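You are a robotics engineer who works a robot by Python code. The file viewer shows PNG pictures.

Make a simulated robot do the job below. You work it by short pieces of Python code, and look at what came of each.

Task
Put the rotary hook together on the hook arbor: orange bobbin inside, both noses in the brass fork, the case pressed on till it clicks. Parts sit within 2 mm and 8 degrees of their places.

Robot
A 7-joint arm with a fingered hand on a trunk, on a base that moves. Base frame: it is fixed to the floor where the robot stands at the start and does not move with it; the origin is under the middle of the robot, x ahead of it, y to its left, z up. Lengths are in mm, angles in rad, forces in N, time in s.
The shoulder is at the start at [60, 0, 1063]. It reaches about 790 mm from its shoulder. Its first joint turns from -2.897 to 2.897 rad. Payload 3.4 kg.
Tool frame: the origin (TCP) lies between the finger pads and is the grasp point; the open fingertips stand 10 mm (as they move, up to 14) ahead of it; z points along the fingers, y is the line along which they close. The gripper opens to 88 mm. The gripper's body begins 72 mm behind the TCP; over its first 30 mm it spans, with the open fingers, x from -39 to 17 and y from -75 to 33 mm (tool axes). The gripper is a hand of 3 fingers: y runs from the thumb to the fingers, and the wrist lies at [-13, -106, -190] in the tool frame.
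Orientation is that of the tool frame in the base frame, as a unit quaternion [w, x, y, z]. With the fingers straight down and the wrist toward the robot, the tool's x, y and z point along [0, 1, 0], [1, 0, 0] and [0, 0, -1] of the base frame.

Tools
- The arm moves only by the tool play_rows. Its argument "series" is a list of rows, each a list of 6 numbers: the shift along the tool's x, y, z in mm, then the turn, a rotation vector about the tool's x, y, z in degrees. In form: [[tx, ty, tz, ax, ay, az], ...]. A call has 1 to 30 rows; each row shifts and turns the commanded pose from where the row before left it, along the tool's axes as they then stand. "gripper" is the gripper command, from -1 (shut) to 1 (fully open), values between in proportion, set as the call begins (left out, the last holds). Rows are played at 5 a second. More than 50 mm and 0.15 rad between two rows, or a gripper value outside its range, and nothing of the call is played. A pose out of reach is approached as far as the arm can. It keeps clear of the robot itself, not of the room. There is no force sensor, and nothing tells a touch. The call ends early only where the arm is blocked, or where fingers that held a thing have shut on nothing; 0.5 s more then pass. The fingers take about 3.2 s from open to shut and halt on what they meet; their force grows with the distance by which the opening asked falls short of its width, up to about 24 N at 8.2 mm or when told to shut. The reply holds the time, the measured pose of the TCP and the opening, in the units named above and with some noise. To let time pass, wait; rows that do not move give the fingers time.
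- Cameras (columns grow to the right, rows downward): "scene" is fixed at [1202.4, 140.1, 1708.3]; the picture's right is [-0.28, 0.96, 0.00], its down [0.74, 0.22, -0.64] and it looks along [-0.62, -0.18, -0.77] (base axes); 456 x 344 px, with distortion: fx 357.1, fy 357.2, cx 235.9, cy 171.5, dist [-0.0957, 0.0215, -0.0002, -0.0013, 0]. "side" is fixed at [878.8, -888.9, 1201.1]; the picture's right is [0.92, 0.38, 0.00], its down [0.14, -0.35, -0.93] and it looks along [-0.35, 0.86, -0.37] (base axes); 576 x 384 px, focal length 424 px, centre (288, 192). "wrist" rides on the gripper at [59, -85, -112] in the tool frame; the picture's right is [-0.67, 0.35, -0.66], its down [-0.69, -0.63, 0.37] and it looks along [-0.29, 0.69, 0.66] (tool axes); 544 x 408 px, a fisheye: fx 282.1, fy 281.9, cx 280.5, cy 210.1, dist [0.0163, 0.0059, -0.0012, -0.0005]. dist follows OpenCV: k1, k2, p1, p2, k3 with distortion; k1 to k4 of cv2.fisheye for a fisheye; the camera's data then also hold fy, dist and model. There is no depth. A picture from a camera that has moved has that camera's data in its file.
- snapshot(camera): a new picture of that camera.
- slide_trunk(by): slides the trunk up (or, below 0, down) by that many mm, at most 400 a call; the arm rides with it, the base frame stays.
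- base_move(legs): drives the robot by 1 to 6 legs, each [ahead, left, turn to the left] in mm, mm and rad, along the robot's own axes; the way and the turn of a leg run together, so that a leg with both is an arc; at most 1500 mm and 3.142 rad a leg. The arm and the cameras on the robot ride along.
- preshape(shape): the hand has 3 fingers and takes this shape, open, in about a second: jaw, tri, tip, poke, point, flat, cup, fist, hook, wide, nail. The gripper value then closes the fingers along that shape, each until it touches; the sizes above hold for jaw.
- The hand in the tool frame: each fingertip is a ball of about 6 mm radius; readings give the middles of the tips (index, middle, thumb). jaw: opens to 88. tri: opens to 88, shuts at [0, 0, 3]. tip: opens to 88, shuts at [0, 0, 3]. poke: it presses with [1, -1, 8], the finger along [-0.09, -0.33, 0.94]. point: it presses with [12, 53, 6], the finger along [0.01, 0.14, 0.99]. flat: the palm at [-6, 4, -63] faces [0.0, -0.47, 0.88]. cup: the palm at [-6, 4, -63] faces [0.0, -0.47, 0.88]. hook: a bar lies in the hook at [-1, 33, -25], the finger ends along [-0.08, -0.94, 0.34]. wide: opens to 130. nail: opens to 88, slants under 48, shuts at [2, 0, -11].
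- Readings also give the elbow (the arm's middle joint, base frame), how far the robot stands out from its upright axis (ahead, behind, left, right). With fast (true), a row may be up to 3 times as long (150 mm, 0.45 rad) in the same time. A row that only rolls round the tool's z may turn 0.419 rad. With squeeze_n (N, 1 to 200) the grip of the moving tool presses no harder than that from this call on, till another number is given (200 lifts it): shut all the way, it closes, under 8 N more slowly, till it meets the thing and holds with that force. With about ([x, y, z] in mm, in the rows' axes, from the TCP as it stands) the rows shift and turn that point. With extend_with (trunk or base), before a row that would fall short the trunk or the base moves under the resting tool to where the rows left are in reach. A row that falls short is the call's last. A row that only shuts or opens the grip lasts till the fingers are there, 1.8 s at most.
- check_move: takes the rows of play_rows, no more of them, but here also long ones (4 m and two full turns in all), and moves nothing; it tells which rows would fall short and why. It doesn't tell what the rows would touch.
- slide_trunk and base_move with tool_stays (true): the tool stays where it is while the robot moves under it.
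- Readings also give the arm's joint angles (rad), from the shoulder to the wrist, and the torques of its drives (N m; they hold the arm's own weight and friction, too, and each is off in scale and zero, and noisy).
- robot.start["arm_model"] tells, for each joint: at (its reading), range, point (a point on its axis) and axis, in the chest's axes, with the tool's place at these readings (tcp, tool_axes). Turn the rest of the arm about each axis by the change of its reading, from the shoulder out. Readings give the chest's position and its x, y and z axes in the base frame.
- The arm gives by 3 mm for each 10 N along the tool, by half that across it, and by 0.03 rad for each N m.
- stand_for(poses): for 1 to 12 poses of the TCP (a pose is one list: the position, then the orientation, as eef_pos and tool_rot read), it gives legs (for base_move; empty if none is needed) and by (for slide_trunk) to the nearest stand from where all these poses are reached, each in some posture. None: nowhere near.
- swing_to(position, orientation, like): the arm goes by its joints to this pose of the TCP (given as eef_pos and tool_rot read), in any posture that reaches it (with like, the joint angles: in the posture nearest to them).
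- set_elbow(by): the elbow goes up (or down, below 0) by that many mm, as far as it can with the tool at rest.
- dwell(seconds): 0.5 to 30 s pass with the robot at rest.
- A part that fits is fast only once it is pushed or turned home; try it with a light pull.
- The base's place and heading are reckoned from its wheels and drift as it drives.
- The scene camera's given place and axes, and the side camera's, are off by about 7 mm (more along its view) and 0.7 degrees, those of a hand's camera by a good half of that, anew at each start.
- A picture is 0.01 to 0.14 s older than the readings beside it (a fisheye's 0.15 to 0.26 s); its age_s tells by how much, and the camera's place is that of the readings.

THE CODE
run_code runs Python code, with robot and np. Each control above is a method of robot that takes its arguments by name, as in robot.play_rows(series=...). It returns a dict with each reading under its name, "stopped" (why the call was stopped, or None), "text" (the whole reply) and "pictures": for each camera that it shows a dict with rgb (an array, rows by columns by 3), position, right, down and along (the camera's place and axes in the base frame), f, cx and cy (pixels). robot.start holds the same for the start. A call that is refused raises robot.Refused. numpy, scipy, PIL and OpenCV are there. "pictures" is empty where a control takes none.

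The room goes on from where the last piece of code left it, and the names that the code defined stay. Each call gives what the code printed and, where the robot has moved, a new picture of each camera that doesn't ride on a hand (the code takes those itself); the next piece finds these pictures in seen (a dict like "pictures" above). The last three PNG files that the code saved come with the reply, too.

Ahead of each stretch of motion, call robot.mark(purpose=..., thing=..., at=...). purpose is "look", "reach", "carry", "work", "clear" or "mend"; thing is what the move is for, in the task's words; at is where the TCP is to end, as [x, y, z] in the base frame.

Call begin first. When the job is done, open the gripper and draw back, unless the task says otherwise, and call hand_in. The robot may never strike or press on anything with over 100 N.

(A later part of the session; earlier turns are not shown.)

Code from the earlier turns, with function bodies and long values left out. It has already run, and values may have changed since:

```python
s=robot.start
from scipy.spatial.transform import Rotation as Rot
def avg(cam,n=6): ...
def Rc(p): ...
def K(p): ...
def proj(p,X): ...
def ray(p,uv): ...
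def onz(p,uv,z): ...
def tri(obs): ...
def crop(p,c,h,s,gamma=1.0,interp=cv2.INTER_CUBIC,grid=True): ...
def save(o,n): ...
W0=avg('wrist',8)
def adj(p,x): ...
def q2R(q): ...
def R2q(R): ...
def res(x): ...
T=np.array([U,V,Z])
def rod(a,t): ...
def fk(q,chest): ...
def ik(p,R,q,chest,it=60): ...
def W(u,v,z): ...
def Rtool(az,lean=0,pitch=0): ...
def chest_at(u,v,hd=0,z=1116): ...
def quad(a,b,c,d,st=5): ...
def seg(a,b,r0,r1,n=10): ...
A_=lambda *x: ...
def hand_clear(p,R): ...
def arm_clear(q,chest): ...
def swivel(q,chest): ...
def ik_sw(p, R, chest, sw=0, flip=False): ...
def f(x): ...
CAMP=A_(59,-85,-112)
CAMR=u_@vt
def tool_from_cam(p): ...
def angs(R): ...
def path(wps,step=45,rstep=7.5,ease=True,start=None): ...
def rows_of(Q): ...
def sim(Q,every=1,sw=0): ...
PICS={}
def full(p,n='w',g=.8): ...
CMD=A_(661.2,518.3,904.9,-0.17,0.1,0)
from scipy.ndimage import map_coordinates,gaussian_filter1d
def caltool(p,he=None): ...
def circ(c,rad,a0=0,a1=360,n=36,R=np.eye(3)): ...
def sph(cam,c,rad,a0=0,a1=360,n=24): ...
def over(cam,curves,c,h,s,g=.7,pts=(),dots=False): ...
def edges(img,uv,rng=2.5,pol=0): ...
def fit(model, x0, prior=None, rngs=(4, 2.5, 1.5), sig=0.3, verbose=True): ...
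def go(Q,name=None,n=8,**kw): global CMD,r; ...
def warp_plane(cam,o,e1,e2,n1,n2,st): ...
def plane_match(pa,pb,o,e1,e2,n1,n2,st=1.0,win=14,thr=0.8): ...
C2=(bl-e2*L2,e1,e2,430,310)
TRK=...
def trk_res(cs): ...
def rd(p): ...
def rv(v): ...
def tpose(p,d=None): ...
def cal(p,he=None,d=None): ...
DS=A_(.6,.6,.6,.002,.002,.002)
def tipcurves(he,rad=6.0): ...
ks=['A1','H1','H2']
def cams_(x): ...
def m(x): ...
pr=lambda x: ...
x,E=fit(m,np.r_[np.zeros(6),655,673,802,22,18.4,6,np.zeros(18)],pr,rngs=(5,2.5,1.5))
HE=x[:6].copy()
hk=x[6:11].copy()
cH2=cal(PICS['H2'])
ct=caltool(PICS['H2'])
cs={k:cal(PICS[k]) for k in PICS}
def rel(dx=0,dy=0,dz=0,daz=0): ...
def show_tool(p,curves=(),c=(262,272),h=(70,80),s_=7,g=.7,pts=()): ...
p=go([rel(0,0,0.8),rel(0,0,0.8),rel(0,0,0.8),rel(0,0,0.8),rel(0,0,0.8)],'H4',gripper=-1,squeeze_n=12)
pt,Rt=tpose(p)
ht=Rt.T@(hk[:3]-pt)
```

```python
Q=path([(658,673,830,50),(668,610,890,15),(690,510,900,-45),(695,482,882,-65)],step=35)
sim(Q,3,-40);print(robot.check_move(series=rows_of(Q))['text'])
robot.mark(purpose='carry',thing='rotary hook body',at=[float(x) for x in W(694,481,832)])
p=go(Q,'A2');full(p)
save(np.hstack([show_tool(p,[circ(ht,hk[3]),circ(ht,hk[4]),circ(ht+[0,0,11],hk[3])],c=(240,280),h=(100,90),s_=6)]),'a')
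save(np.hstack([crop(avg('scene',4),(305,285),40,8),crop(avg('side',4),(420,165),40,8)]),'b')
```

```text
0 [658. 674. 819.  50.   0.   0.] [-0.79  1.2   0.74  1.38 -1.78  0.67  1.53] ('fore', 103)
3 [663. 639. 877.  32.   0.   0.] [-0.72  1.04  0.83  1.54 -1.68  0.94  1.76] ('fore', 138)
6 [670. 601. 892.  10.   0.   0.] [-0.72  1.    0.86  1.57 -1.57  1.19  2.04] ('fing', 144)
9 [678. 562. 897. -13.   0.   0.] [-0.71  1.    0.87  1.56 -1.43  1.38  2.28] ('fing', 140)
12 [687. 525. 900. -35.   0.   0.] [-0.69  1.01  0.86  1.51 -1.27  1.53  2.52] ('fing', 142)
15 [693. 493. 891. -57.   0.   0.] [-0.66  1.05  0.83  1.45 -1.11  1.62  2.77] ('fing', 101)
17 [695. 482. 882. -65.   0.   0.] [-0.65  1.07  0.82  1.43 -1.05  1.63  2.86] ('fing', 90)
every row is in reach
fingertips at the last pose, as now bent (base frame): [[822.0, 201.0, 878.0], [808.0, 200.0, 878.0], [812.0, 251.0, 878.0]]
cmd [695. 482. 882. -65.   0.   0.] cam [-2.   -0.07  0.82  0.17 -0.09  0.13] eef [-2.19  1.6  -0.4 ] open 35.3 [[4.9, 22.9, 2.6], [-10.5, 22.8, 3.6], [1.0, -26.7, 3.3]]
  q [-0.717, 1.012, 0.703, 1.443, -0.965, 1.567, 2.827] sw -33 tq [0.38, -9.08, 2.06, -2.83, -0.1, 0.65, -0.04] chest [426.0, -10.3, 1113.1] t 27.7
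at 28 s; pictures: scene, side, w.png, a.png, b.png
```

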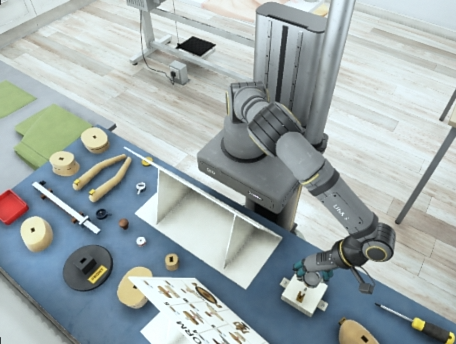

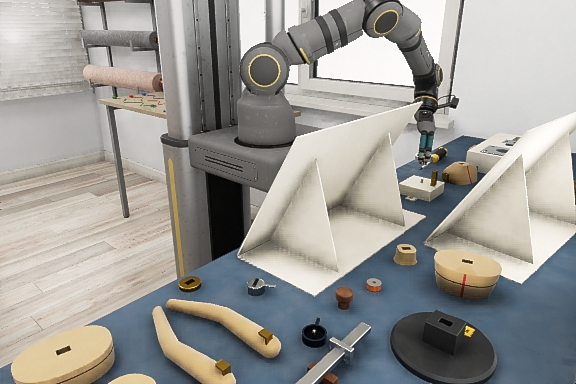

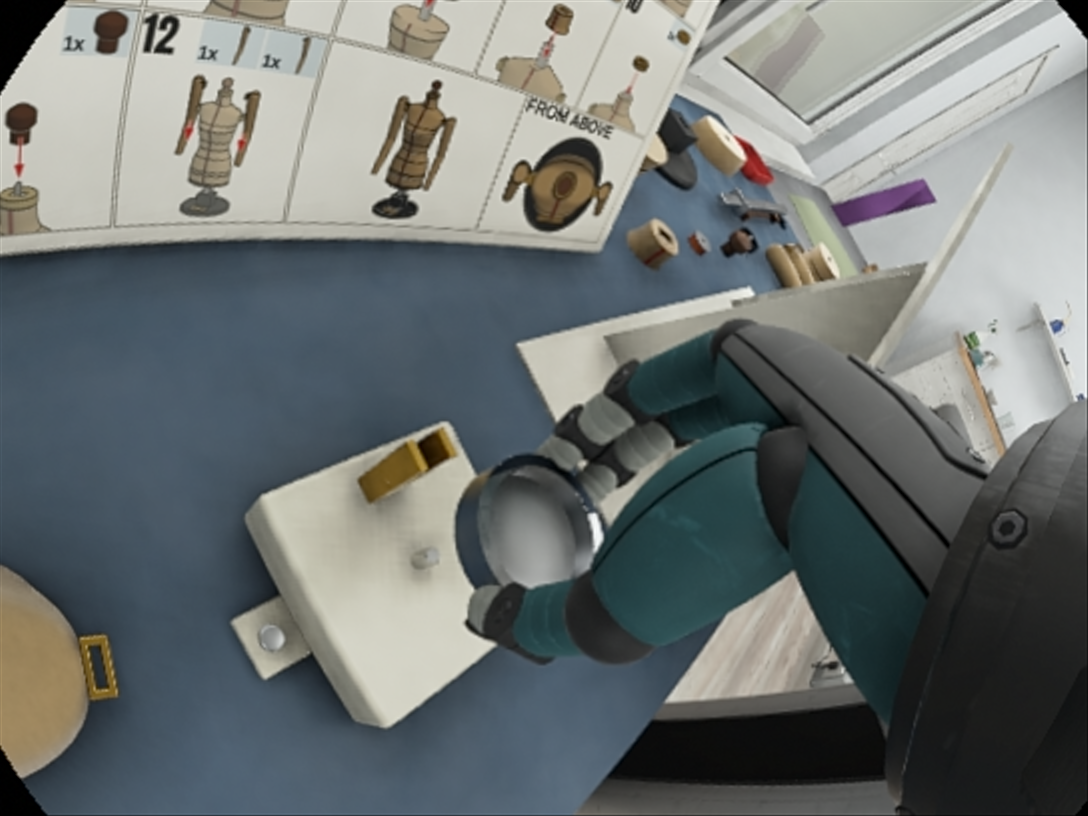

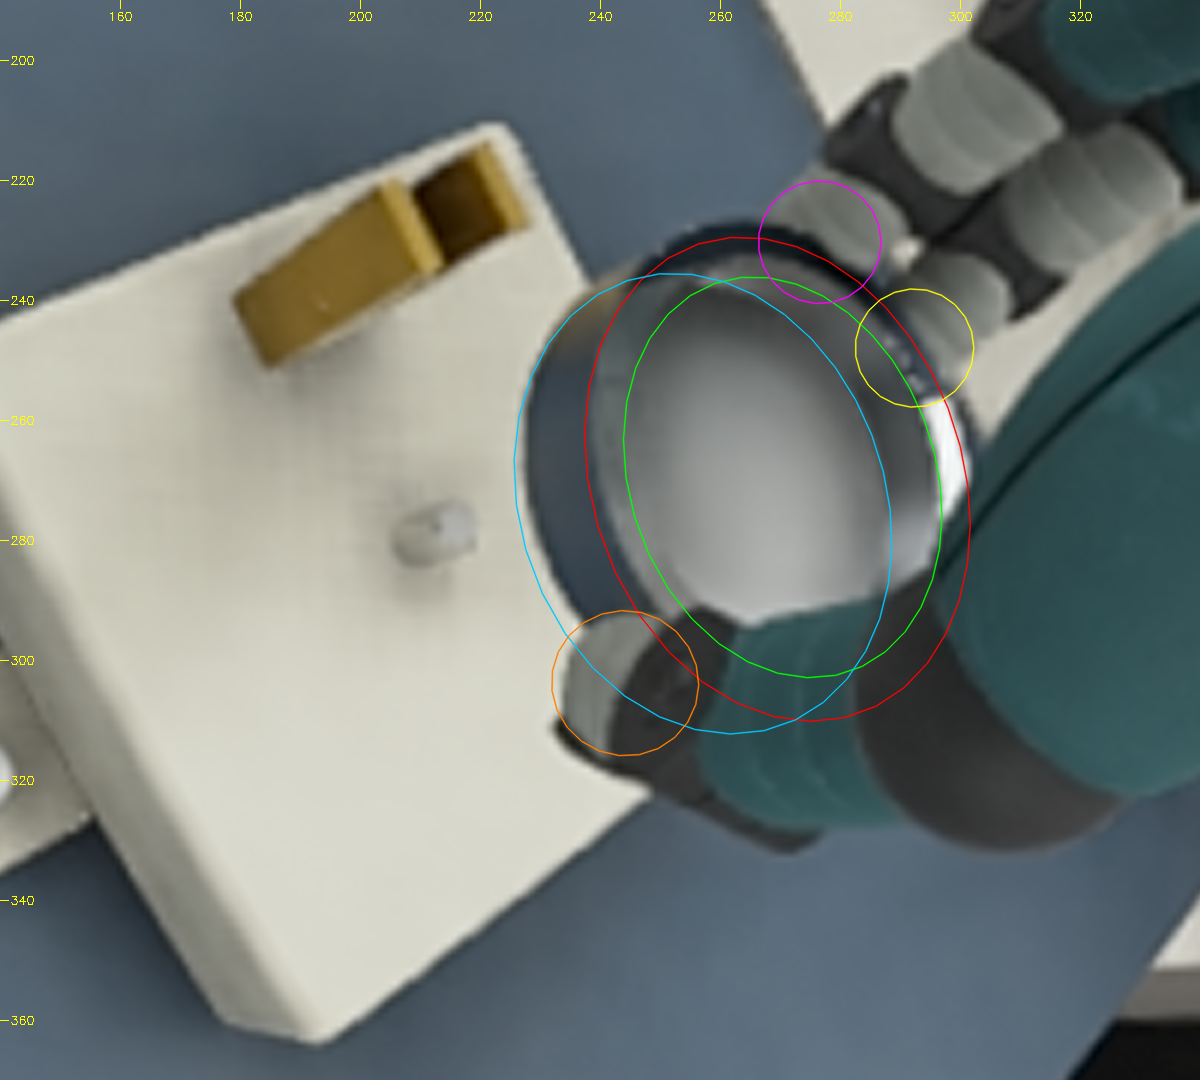

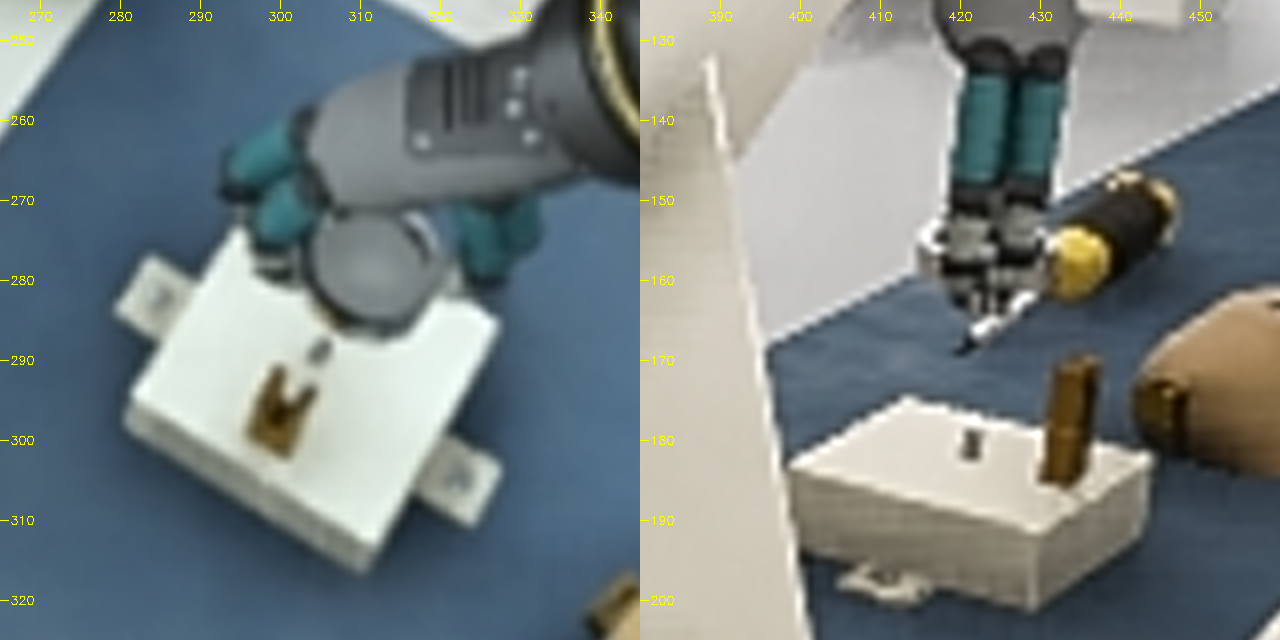

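```python
cA=cal(PICS['A1']);cB=cal(PICS['A2'])
m2,im=plane_match(PICS['H1'],PICS['A2'],*C2,thr=.88);m3,_=plane_match(PICS['A1'],PICS['A2'],*C2,thr=.88);print(len(m2),len(m3))
for n,a,b in [('pin top',(253.5,283.8),(215.8,277.3)),('fork base in-left',(252.5,258.2),(184.7,251.3)),('fork top in-left',(280,247.5),(210.7,236)),('fork top out-left',(284,238.5),(204.5,219.5)),('fork top out-right',(296,249),(221.5,213.5)),('fork top in-right',(292.5,258.5),(228,227.7)),('screw',(187,252.5),(135.7,319))]:
    print(n,tri([(cA,a),(cB,b)]))
save(np.hstack([crop(cA,(268,265),32,12,.8),crop(cB,(204,250),(32,32),12,.8)]),'a')
save(np.vstack([np.hstack([crop(cA,(250,284),15,16,1.3),crop(cB,(212,279),15,16,2.0),crop(cB,(49,333),20,12,.8)]),np.hstack([crop(cA,(187,252),20,12,1),crop(cB,(136,319),24,10,1),crop(cal(PICS['H1']),(310,180),30,8,.8)])]),'b')
```

```text
39 11
pin top (array([695.86, 480.37, 820.84]), [array([0.43, 0.15]), array([-0.46,  0.31])])
fork base in-left (array([722.07, 488.77, 811.52]), [array([0.63, 0.24]), array([-0.73,  0.47])])
fork top in-left (array([721.54, 488.65, 850.65]), [array([0.79, 0.24]), array([-0.94,  0.63])])
fork top out-left (array([732.08, 488.59, 851.11]), [array([1.49, 0.41]), array([-1.8 ,  1.22])])
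fork top out-right (array([731.84, 474.71, 852.2 ]), [array([0.67, 0.16]), array([-0.78,  0.53])])
fork top in-right (array([722.08, 473.56, 850.83]), [array([0.33, 0.08]), array([-0.38,  0.25])])
screw (array([694.24, 536.86, 786.11]), [array([0.36, 0.23]), array([-0.45,  0.28])])
at 28 s; pictures: a.png, b.png
```

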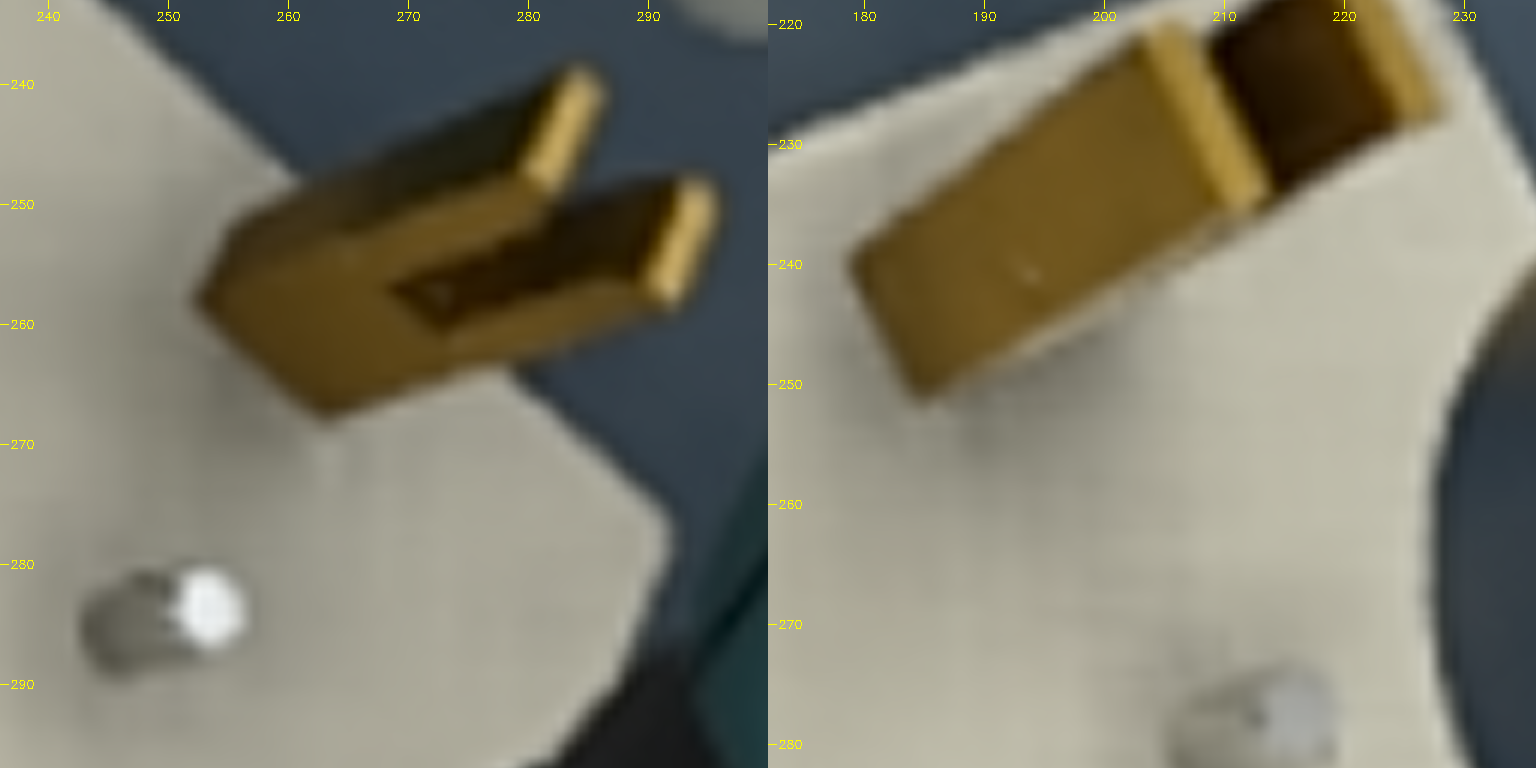

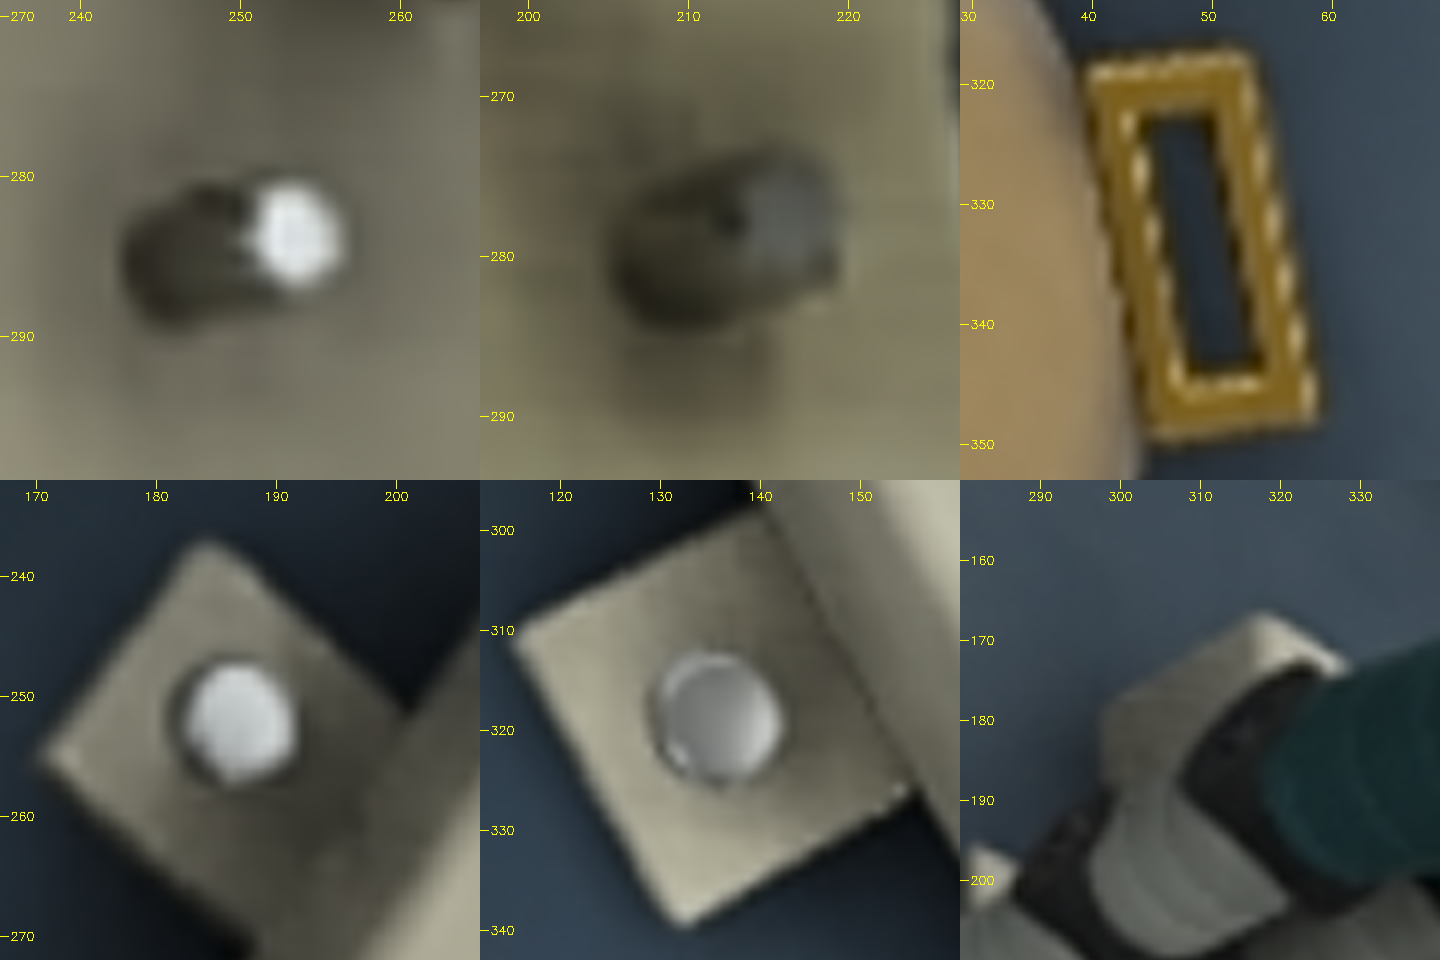

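```python
GAM=2.2
def edges(img,uv,rng=2.5,pol=0):
    tg=np.gradient(uv,axis=0);tg/=np.linalg.norm(tg,axis=1)[:,None]+1e-9;nr=np.c_[tg[:,1],-tg[:,0]]
    ss=np.arange(-rng-1.5,rng+1.51,0.05);P=uv[:,None,:]+ss[None,:,None]*nr[:,None,:]
    L=(img/255.)**GAM
    prof=np.stack([map_coordinates(L[...,k],[P[...,1],P[...,0]],order=1,mode='nearest') for k in range(3)],-1)
    g=gaussian_filter1d(prof,12,axis=1,order=1)*20
    m=np.linalg.norm(g,axis=2) if pol==0 else pol*g.sum(2)/1.73
    m[:,np.abs(ss)>rng]=-1e3;j=m.argmax(1);st=m.max(1)/(prof.mean((1,2))+0.003)
    ok=(np.abs(ss[j])<rng-0.15)&(st>0.08)
    return uv+ss[j][:,None]*nr,nr,ok
for GAM in (1,2.2):
    for k in ('H4','A2'):
        ct=caltool(PICS[k]);uv=proj(ct,sph(ct,PICS[k]['r']['fingertips'][2],6,175,205,5));e,n,ok=edges(ct['rgb'],uv);print(GAM,k,((e-uv)*n).sum(1))
TRK[-2][0]['A2']=(49.1,333.3)
TRK=[({'H1':a,'A2':b},0.3) for a,b in m2]+[({'A1':a,'A2':b},0.3) for a,b in m3]+TRK
def ln(a,b,n=8,t0=.12,t1=.88): a,b=A_(*a),A_(*b);return a+np.linspace(t0,t1,n)[:,None]*(b-a)
def B2W(B,X): return np.atleast_2d(X)@rod([0,0,1],np.radians(B[3])).T+B[:3]
def blk(B,view):
    f0,f1,fw,fh,a,pr_,ph,ez,ew,el=B[4:14]
    L={'f_out_l':ln((f1,fw,0),(f1,fw,fh)),'f_base_l':ln((f0,fw,0),(f1,fw,0),4,.25,.75),'f_base_in':ln((f0,fw,0),(f0,-fw,0),5,.2,.8),
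       'f_in_r':ln((f0,-fw,0),(f0,-fw,fh)),'f_top_r':ln((f0,-fw,fh),(f1,-fw,fh),4,.25,.75),'f_top_l':ln((f0,fw,fh),(f1,fw,fh),4,.25,.75),
       'far_l':ln((a,40,0),(a,10,0),8,0,1),'far_r':ln((a,-30,0),(a,-41,0),3,0,1),'right_f':ln((40,-a,0),(28,-a,0),4,0,1),'near_l':ln((-a,40,0),(-a,-15,0),8,0,1),
       'ear_o':ln((-ew,el,ez),(ew,el,ez),5),'ear_f':ln((ew,48,ez),(ew,el,ez),5),'ear_n':ln((-ew,48,ez),(-ew,el,ez),5),
       'pintop':circ((0,0,ph),B[14],0,330,12),'pinA1':circ((0,0,0),pr_,60,220,8),'pinA2':circ((0,0,0),pr_,0,160,8)}
    return [B2W(B,L[k]) for k in view]
VW={'A1':['f_out_l','f_base_l','f_base_in','f_in_r','f_top_r','f_top_l','far_l','far_r','right_f','pintop','pinA1','ear_f'],
    'A2':['f_out_l','f_base_l','f_in_r','f_top_r','f_top_l','far_l','right_f','near_l','pinA2','ear_f','ear_n']}
ks=['A1','H1','H2','A2']
def cams_(x): return {k:cal(PICS[k],x[:6],x[27+6*i:33+6*i]) for i,k in enumerate(ks)}
def m(x):
    cs=cams_(x);b,c=cs['H1'],cs['H2'];C=x[6:9]
    return [(b,circ(C,x[9],-185,10)),(b,circ(C,x[10],-100,10,15)),(c,circ(C,x[9],-50,10,15)),(c,circ(C,x[9],170,230,15)),(c,circ(C,x[10],-80,10,15))]+tipcurves(x[:6],x[11])+[(cs[k],X) for k in VW for X in blk(x[12:27],VW[k])]
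pr=lambda x:np.r_[x[:3]/3,x[3:6]/0.005,(x[11]-6)/0.3,(x[12+11]+26)/2,(x[12+13]-67),(x[27:].reshape(-1,6)/DS).ravel(),trk_res(cams_(x))]
B0=A_(695.9,481,811,0,26,36,7.5,40,44.3,3.2,10,-26,12,67,2.4)
x,E=fit(m,np.r_[HE,hk,6.3,B0,np.concatenate([PICS[k].get('d',np.zeros(6)) for k in ks])],pr,rngs=(2.5,1.5));print(x[3:6]*57.3,pr(x)[9:33],np.sqrt(np.mean(pr(x)[33:]**2)))
XBA=x.copy();HE=x[:6].copy();hk=x[6:11].copy();BK=x[12:27].copy()
for i,k in enumerate(ks): PICS[k]['d']=x[27+6*i:33+6*i].copy();print(k,tpose(PICS[k])[0]-PICS[k]['cmd'][:3])
save(over(cal(PICS['A1']),blk(BK,VW['A1']),(240,265),(75,50),10,.8,dots=True),'a')
save(over(cal(PICS['A2']),blk(BK,VW['A2']),(185,285),(75,85),7,.8,dots=True),'b')
```

```text
1 H4 [-0.85 -1.4  -1.2  -1.   -1.15]
1 A2 [-1.65 -1.8  -2.1  -2.05 -1.65]
2.2 H4 [-1.2  -1.6  -1.4  -1.25 -1.4 ]
2.2 A2 [-1.55 -1.6  -1.85 -1.95 -1.55]
fit [ -0.86   0.63   0.77  -0.    -0.01  -0.01 656.98 672.42 801.92  21.74
  18.38   6.09 696.21 480.51 808.13   1.33  26.59  36.94   7.69  41.56
  44.12   3.33  12.45 -25.44  11.69  67.02   2.44  -0.32   0.07  -0.01
  -0.     0.    -0.     0.58  -0.14   0.06  -0.    -0.    -0.    -1.06
  -0.92   0.2   -0.    -0.    -0.     0.51   1.84  -0.27  -0.    -0.
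   0.  ] 
 sd [0.34 0.36 0.58 0.   0.   0.   1.02 0.55 1.43 0.2  0.18 0.15 0.7  0.89
 1.05 0.17 0.19 0.23 0.07 0.36 0.26 0.11 0.3  0.45 0.11 1.   0.09 0.53
 0.51 0.45 0.   0.   0.   0.61 0.52 0.46 0.   0.   0.   0.71 0.58 0.51
 0.   0.   0.   0.71 0.57 0.45 0.   0.   0.  ] rms px [0.15, 0.14, 0.13, 0.13, 0.15, 0.88, 0.62, 0.21, 0.62, 0.31, 0.37, 0.31, 0.19, 0.53, 0.1, 0.08, 0.12, 0.21, 0.28, 0.22, 0.09, 0.2, 0.15, 0.15, 0.21, 0.21, 0.12, 0.13, 0.38, 0.29, 0.13, 0.07, 0.17, 0.13]
[-0.16 -0.52 -0.73] [-0.54  0.11 -0.01 -0.14  0.2  -0.05  0.97 -0.23  0.1  -0.13 -0.08 -0.86
 -1.77 -1.53  0.34 -0.32 -0.27 -0.16  0.85  3.07 -0.45 -0.85 -1.17  0.4 ] 0.1019691353605723
A1 [ 0.15  0.69 -0.83]
H1 [-2.16  1.24 -1.07]
H2 [-3.07 -0.82 -1.02]
A2 [-1.58  2.61 -0.06]
at 28 s; pictures: a.png, b.png
```

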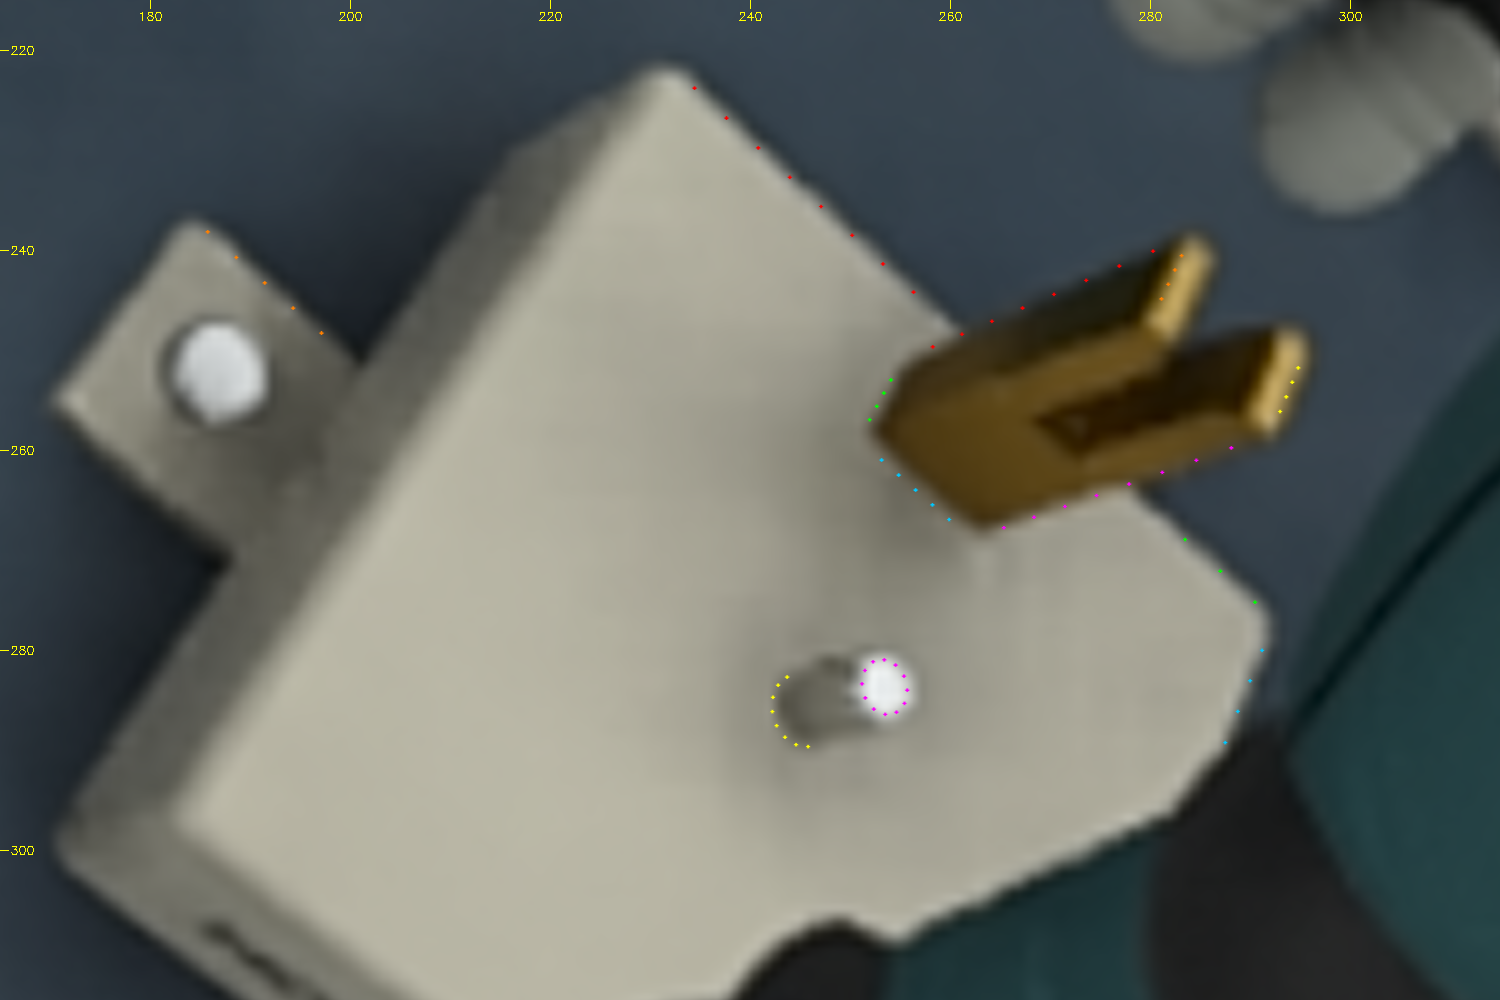

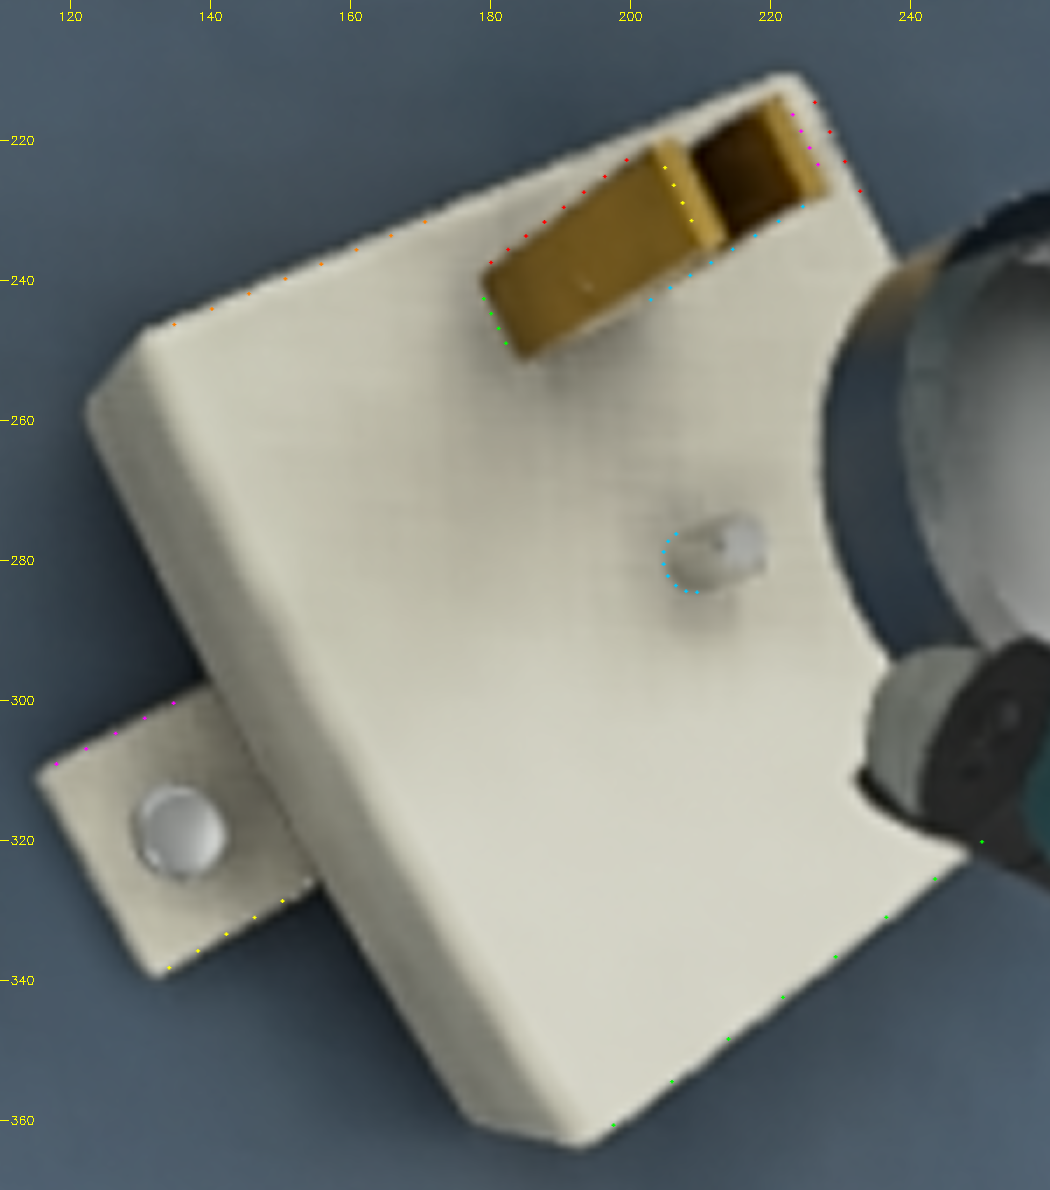

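```python
def hook_tool(p,he,C,ro,ri,tl=(0,0),wall=10.5):
    ct=caltool(p,he);R=rv(A_(tl[0],tl[1],0))
    return [(ct,circ(C,ro,30,65,8,R)),(ct,circ(C,ri,35,110,12,R)),(ct,circ(C,ro,-60,-5,10,R)),(ct,circ(C+R@[0,0,wall],ro,-62,15,14,R)),(ct,circ(C,ro,135,148,4,R))]
def hfit(p,he,ro,ri,C0=(-2.5,-1.5,-1.5),verbose=True):
    mh=lambda y:hook_tool(p,he,y[:3],ro,y[6],y[3:5],y[5])
    y,E=fit(mh,np.r_[C0,0,0,10.5,ri],lambda y:np.r_[y[3:5]/0.02,(y[5]-10.5)/.7,(y[6]-ri)/.2],rngs=(2.5,1.5),verbose=verbose)
    return y,mh(y),E
y,cv_,E=hfit(PICS['A2'],HE,22,18.4)
save(show_tool(PICS['A2'],[c[1] for c in cv_],c=(265,265),h=(50,50),s_=10,pts=np.vstack(E)),'a')
pt,Rt=tpose(PICS['A2']);print('pin in tool',Rt.T@(BK[:3]-pt),'hook-pin world',pt+Rt@y[:3]-BK[:3])
for name,tips,dsx in [('notips',False,1),('loose',True,2),('loose notips',False,2)]:
    m_=lambda x:[c for i,c in enumerate(m(x)) if tips or not 5<=i<11]
    pr_=lambda x:np.r_[x[:3]/3,x[3:6]/0.005,(x[11]-6)/0.3,(x[12+11]+26)/2,(x[12+13]-67),(x[27:].reshape(-1,6)/DS/dsx).ravel(),trk_res(cams_(x))]
    xx,_=fit(m_,XBA,pr_,rngs=(1.5,),verbose=False)
    yy,_,_=hfit(PICS['A2'],xx[:6],22,18.4,verbose=False);pt,Rt=tpose(PICS['A2'],xx[-6:])
    print(name,xx[:3],xx[3:6]*57.3,xx[6:11],xx[12:21],'\n  d',xx[27:].reshape(-1,6)[:,:3].ravel(),'\n  hook',yy[:3],'hook-pin',pt+Rt@yy[:3]-xx[12:15])
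```

```text
fit [-1.99  0.66  0.4   0.    0.01 11.22 18.18] 
 sd [0.55 1.21 1.43 0.01 0.01 0.41 0.13] rms px [0.22, 0.5, 0.16, 0.2, 0.34]
pin in tool [ 0.55  4.87 73.81] hook-pin world [-4.31  2.65 73.4 ]
notips [ 0.42 -0.21 -0.  ] [-0.23 -0.5  -0.14] [657.84 673.07 801.34  21.97  18.57] [695.4  479.44 807.88   0.73  26.75  37.18   7.76  41.8   44.4 ] 
  d [-0.38 -0.5   0.13  0.78  0.04 -0.11 -0.07  0.18  0.18 -0.08  0.18 -0.2 ] 
  hook [-1.63 -0.5  -0.3 ] hook-pin [-4.27  3.26 74.43]
loose [-0.96  0.46  0.85] [-0.2  -0.56 -0.83] [657.09 672.28 801.59  21.81  18.43] [696.47 480.46 808.37   1.39  26.55  36.9    7.71  41.41  44.07] 
  d [-0.25  0.06  0.02  0.6  -0.27  0.05 -1.27 -1.08  0.17  0.66  1.87 -0.24] 
  hook [-2.    0.65  0.35] hook-pin [-4.43  2.74 73.24]
loose notips [ 0.39 -0.16 -0.01] [-0.25 -0.49 -0.07] [658.09 672.97 801.16  22.    18.6 ] [695.34 479.26 808.01   0.65  26.73  37.14   7.77  41.7   44.38] 
  d [-0.52 -0.44  0.19  0.86  0.14 -0.15 -0.07  0.14  0.14 -0.15  0.14 -0.17] 
  hook [-1.72 -0.52 -0.36] hook-pin [-4.37  3.38 74.38]
at 28 s; pictures: a.png
```

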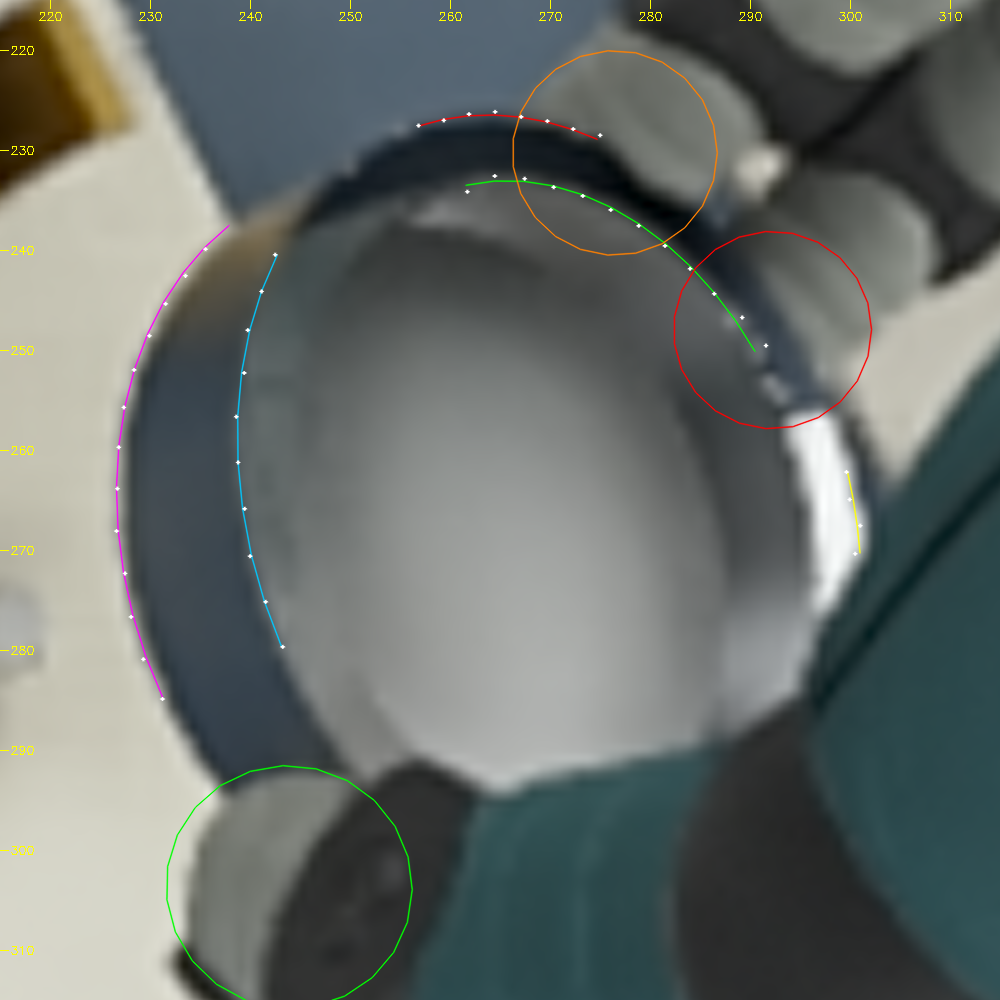

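```python
m_=lambda x:[c for i,c in enumerate(m(x)) if not 5<=i<11]
x,_=fit(m_,XBA,pr,rngs=(1.5,1.5),verbose=False)
XBA=x.copy();HE=x[:6].copy();hk=x[6:11].copy();BK=x[12:27].copy()
for i,k in enumerate(ks): PICS[k]['d']=x[27+6*i:33+6*i].copy()
print(HE,hk,BK)
p=go(path([(699,478.4,865,-65),(699.2,478.2,846.5,-65)],step=12),'A3')
cC=cal(p)
save(over(cC,blk(BK,VW['A2']+['ear_o']),(215,285),(100,90),6,.8,dots=True),'a');full(p)
```

```text
[ 0.43 -0.2  -0.   -0.   -0.01 -0.  ] [657.82 673.06 801.36  21.96  18.57] [695.4  479.42 807.83   0.73  26.76  37.18   7.76  41.82  44.41   3.37
  12.48 -25.63  11.77  67.     2.46]
cmd [699.2 478.2 846.5 -65.    0.    0. ] cam [-2.71  2.29  0.01  0.18 -0.07  0.07] eef [-2.98  2.37 -1.  ] open 35.3 [[4.9, 22.9, 2.6], [-10.5, 22.8, 3.6], [1.0, -26.7, 3.3]]
  q [-0.735, 1.084, 0.658, 1.428, -0.993, 1.504, 2.847] sw -33 tq [0.45, -9.34, 2.05, -2.83, -0.1, 0.67, -0.03] chest [426.0, -10.3, 1113.1] t 29.6
at 30 s; pictures: scene, side, a.png, w.png
```

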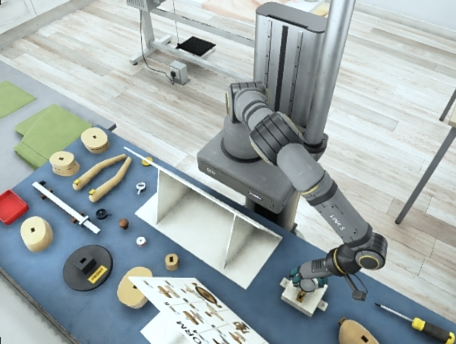

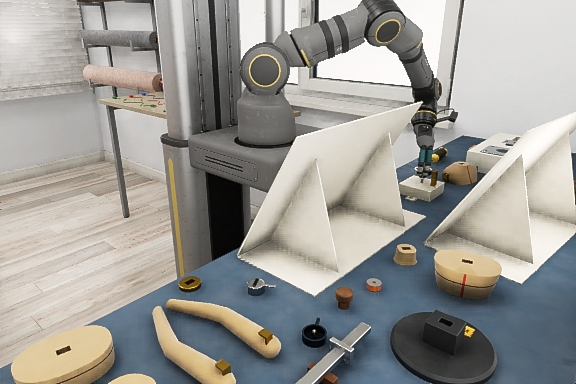

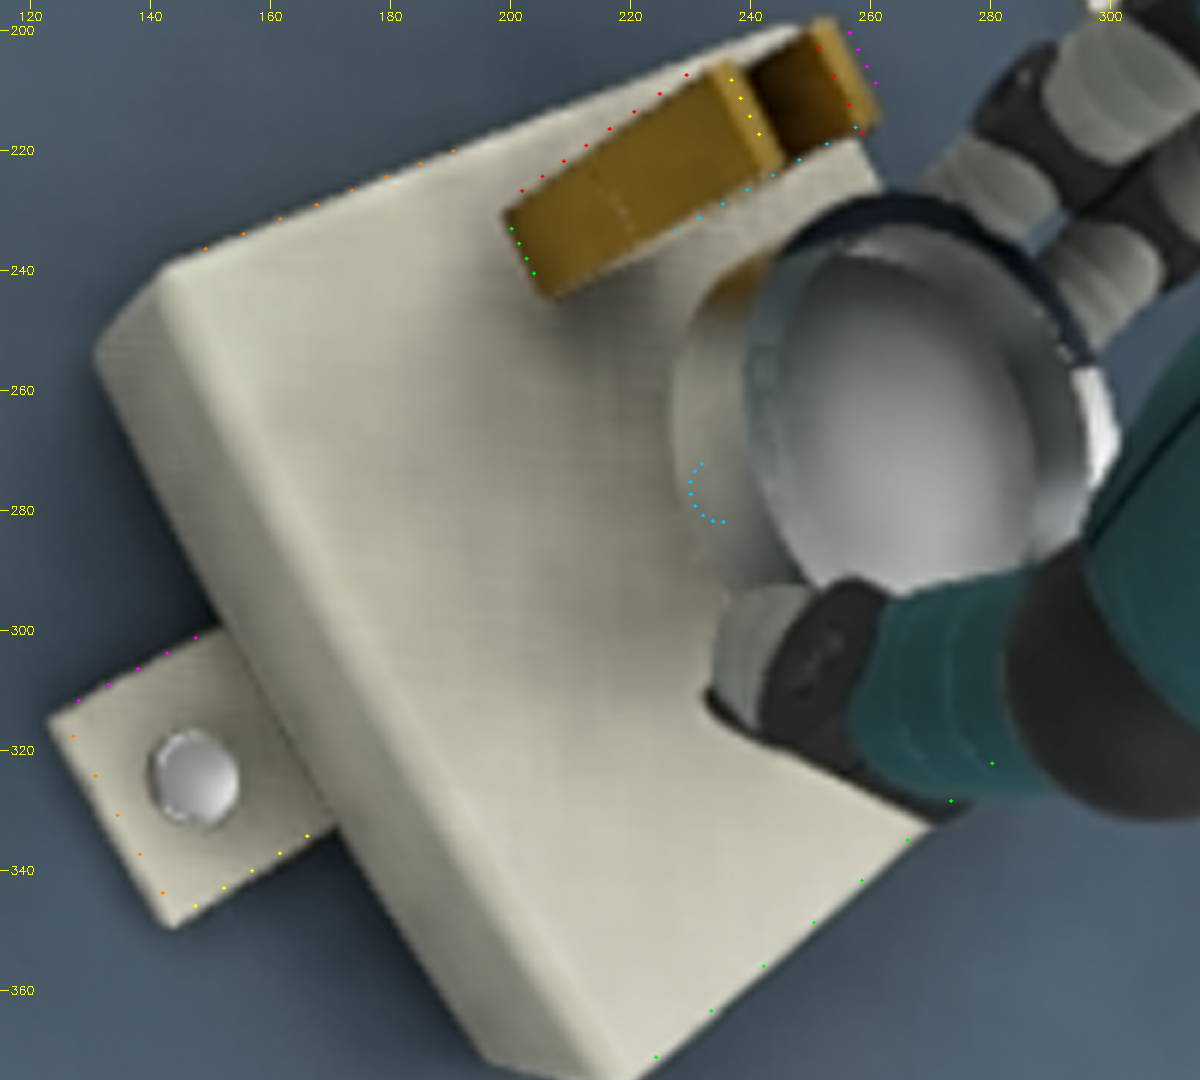

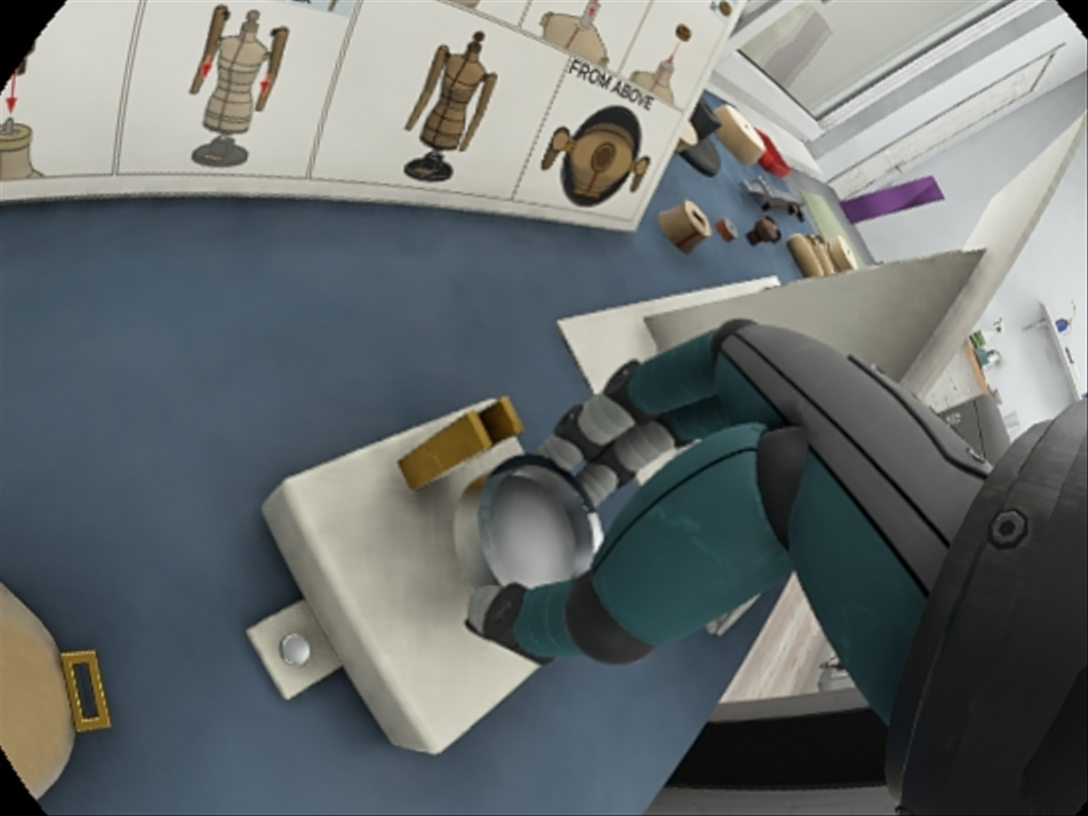

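```python
def blk(B,view):
    f0,f1,fw,fh,a,pr_,ph,ez,ew,el=B[4:14]
    L={'f_out_l':lambda:ln((f1,fw,0),(f1,fw,fh)),'f_base_l':lambda:ln((f0,fw,0),(f1,fw,0),4,.25,.75),'f_base_in':lambda:ln((f0,fw,0),(f0,-fw,0),5,.2,.8),
       'f_in_r':lambda:ln((f0,-fw,0),(f0,-fw,fh)),'f_top_r':lambda:ln((f0,-fw,fh),(f1,-fw,fh),4,.25,.75),'f_top_l':lambda:ln((f0,fw,fh),(f1,fw,fh),4,.25,.75),
       'f_in_l':lambda:ln((f0,fw,0),(f0,fw,fh)),'f_out_r':lambda:ln((f1,-fw,0),(f1,-fw,fh)),
       'far_l':lambda:ln((a,40,0),(a,10,0),8,0,1),'far_r':lambda:ln((a,-30,0),(a,-41,0),3,0,1),'right_f':lambda:ln((40,-a,0),(28,-a,0),4,0,1),'near_l':lambda:ln((-a,40,0),(-a,-15,0),8,0,1),'near_s':lambda:ln((-a,40,0),(-a,10,0),8,0,1),
       'ear_o':lambda:ln((-ew,el,ez),(ew,el,ez),5),'ear_f':lambda:ln((ew,48,ez),(ew,el,ez),5),'ear_n':lambda:ln((-ew,48,ez),(-ew,el,ez),5),
       'pintop':lambda:circ((0,0,ph),B[14],0,330,12),'pinA1':lambda:circ((0,0,0),pr_,60,220,8),'pinA2':lambda:circ((0,0,0),pr_,0,160,8)}
    return [B2W(B,L[k]()) for k in view]
cB=cal(PICS['A2'])
def setB(i,v): B=BK.copy();B[i]=v;return B
e_,_=fit(lambda y:[(cB,X) for X in blk(setB(13,y[0]),['ear_o'])],[67],rngs=(2,1.5));BK[13]=e_[0]
cs={k:cal(PICS[k]) for k in ks}
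CP=np.array([tri([(cs[k],uv) for k,uv in t.items()])[0] for t,_ in TRK[:39]]);c_=CP.mean(0);n_=np.linalg.svd(CP-c_)[2][2];print('card plane rms',np.std((CP-c_)@n_),n_)
def card_pts(ref,p):
    mm,_=plane_match(PICS[ref],p,*C2,thr=.9);c=cal(PICS[ref])
    if len(mm)<3: return np.zeros((0,3)),np.zeros((0,2))
    d=ray(c,[a for a,b in mm]);X=c['position']+d*(((c_-c['position'])@n_)/(d@n_))[:,None]
    return X,np.array([b for a,b in mm])
VS=['f_out_l','f_base_l','f_in_r','f_top_r','f_top_l','far_l','near_s','ear_f','ear_n','ear_o']
def localize(p,view=VS,ref='A2',verbose=True):
    X,uv=card_pts(ref,p) if ref else (np.zeros((0,3)),None)
    pr=lambda d:np.r_[d/DS/1.5,((proj(cal(p,None,d),X)-uv)/0.4).ravel() if len(X) else []]
    d,E=fit(lambda d:[(cal(p,None,d),Y) for Y in blk(BK,view)],np.zeros(6),pr,rngs=(2.5,1.5,1.2),verbose=verbose)
    p['d']=d;print('d',d[:3],d[3:]*57.3,'card n',len(X),'rms',np.sqrt(np.mean(pr(d)[6:]**2))*.4 if len(X) else 0,'pose-cmd',tpose(p)[0]-p['cmd'][:3])
    return tpose(p)
pt,Rt=localize(PICS['A3'])
HT=A_(-1.3,-1.0,-0.9)
print('hook-pin',pt+Rt@HT-BK[:3],'hub-pin',pt+Rt@(HT+[0,0,23])-BK[:3])
sd=avg('side',8);sc=avg('scene',8)
save(np.hstack([crop(sd,(423,174),20,16),crop(sc,(305,285),20,16)]),'b')
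```

```text
fit [67.14] 
 sd [0.1] rms px [0.07]
card plane rms 2.226820084957689 [-0.85  0.1   0.52]
fit [ 0.48 -1.01  0.37  0.   -0.    0.  ] 
 sd [0.06 0.1  0.11 0.   0.   0.  ] rms px [0.13, 0.57, 0.54, 0.17, 0.22, 0.47, 0.12, 0.32, 0.09, 0.33]
d [ 0.48 -1.01  0.37] [ 0.02 -0.05  0.04] card n 30 rms 0.1129746440266425 pose-cmd [-2.37  1.32 -0.12]
hook-pin [-0.17  0.44 39.45] hub-pin [-0.12  0.48 16.45]
at 30 s; pictures: b.png
```

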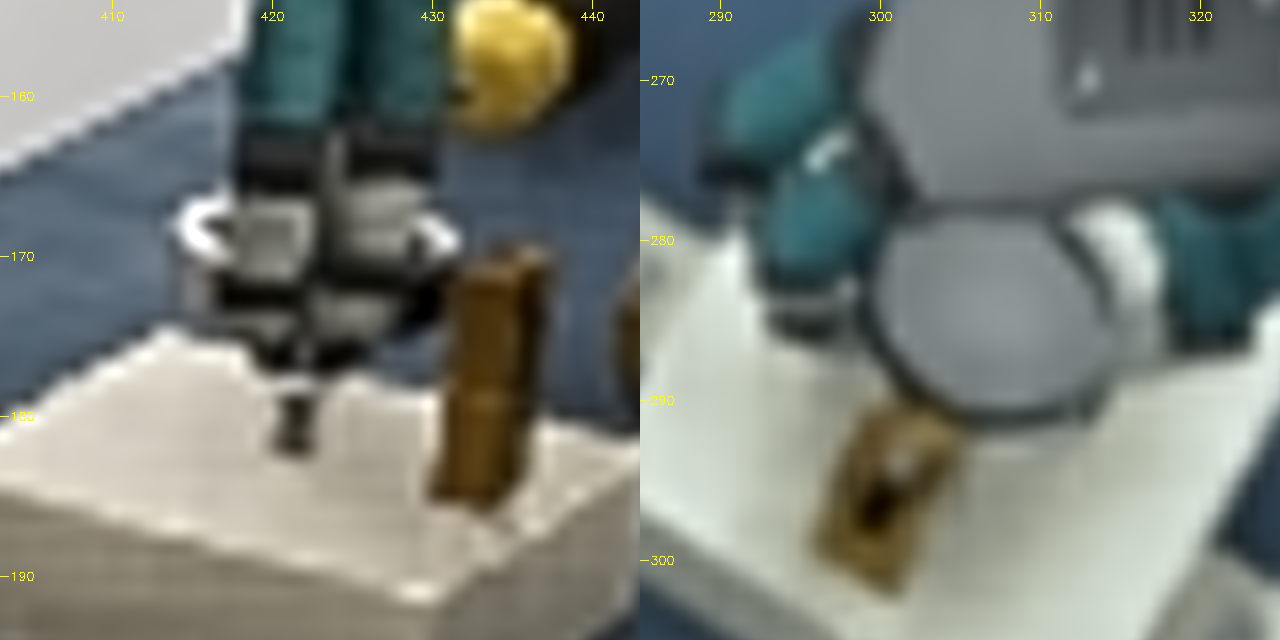

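```python
p=go(path([CMD+[0.1,-0.4,-10,0,0,0]],step=3,ease=False),'A4')
pt,Rt=localize(p,verbose=False)
print('hook-pin',pt+Rt@HT-BK[:3])
save(np.hstack([show_tool(q_,[circ(HT,22),circ(HT,18.4)],c=(255,260),h=(60,70),s_=6) for q_ in (PICS['A3'],p)]),'a')
```

```text
cmd [699.3 477.8 836.5 -65.    0.    0. ] cam [-0.71  1.7  -0.55  0.29 -0.12  0.16] eef [-1.71  2.19 -1.7 ] open 35.3 [[4.9, 22.9, 2.6], [-10.5, 22.8, 3.6], [-0.6, -27.5, 1.7]]
  q [-0.744, 1.11, 0.644, 1.41, -1.002, 1.491, 2.847] sw -33 tq [0.74, -9.28, 1.48, -2.88, -0.27, 0.62, 0.02] chest [425.8, -10.3, 1113.1] t 31.3
d [ 0.58 -0.15  0.92] [-0.03 -0.02 -0.05] card n 28 rms 0.11152772787456931 pose-cmd [-0.63  1.79 -0.21]
hook-pin [ 1.67  0.52 29.36]
at 31 s; pictures: scene, side, a.png
```

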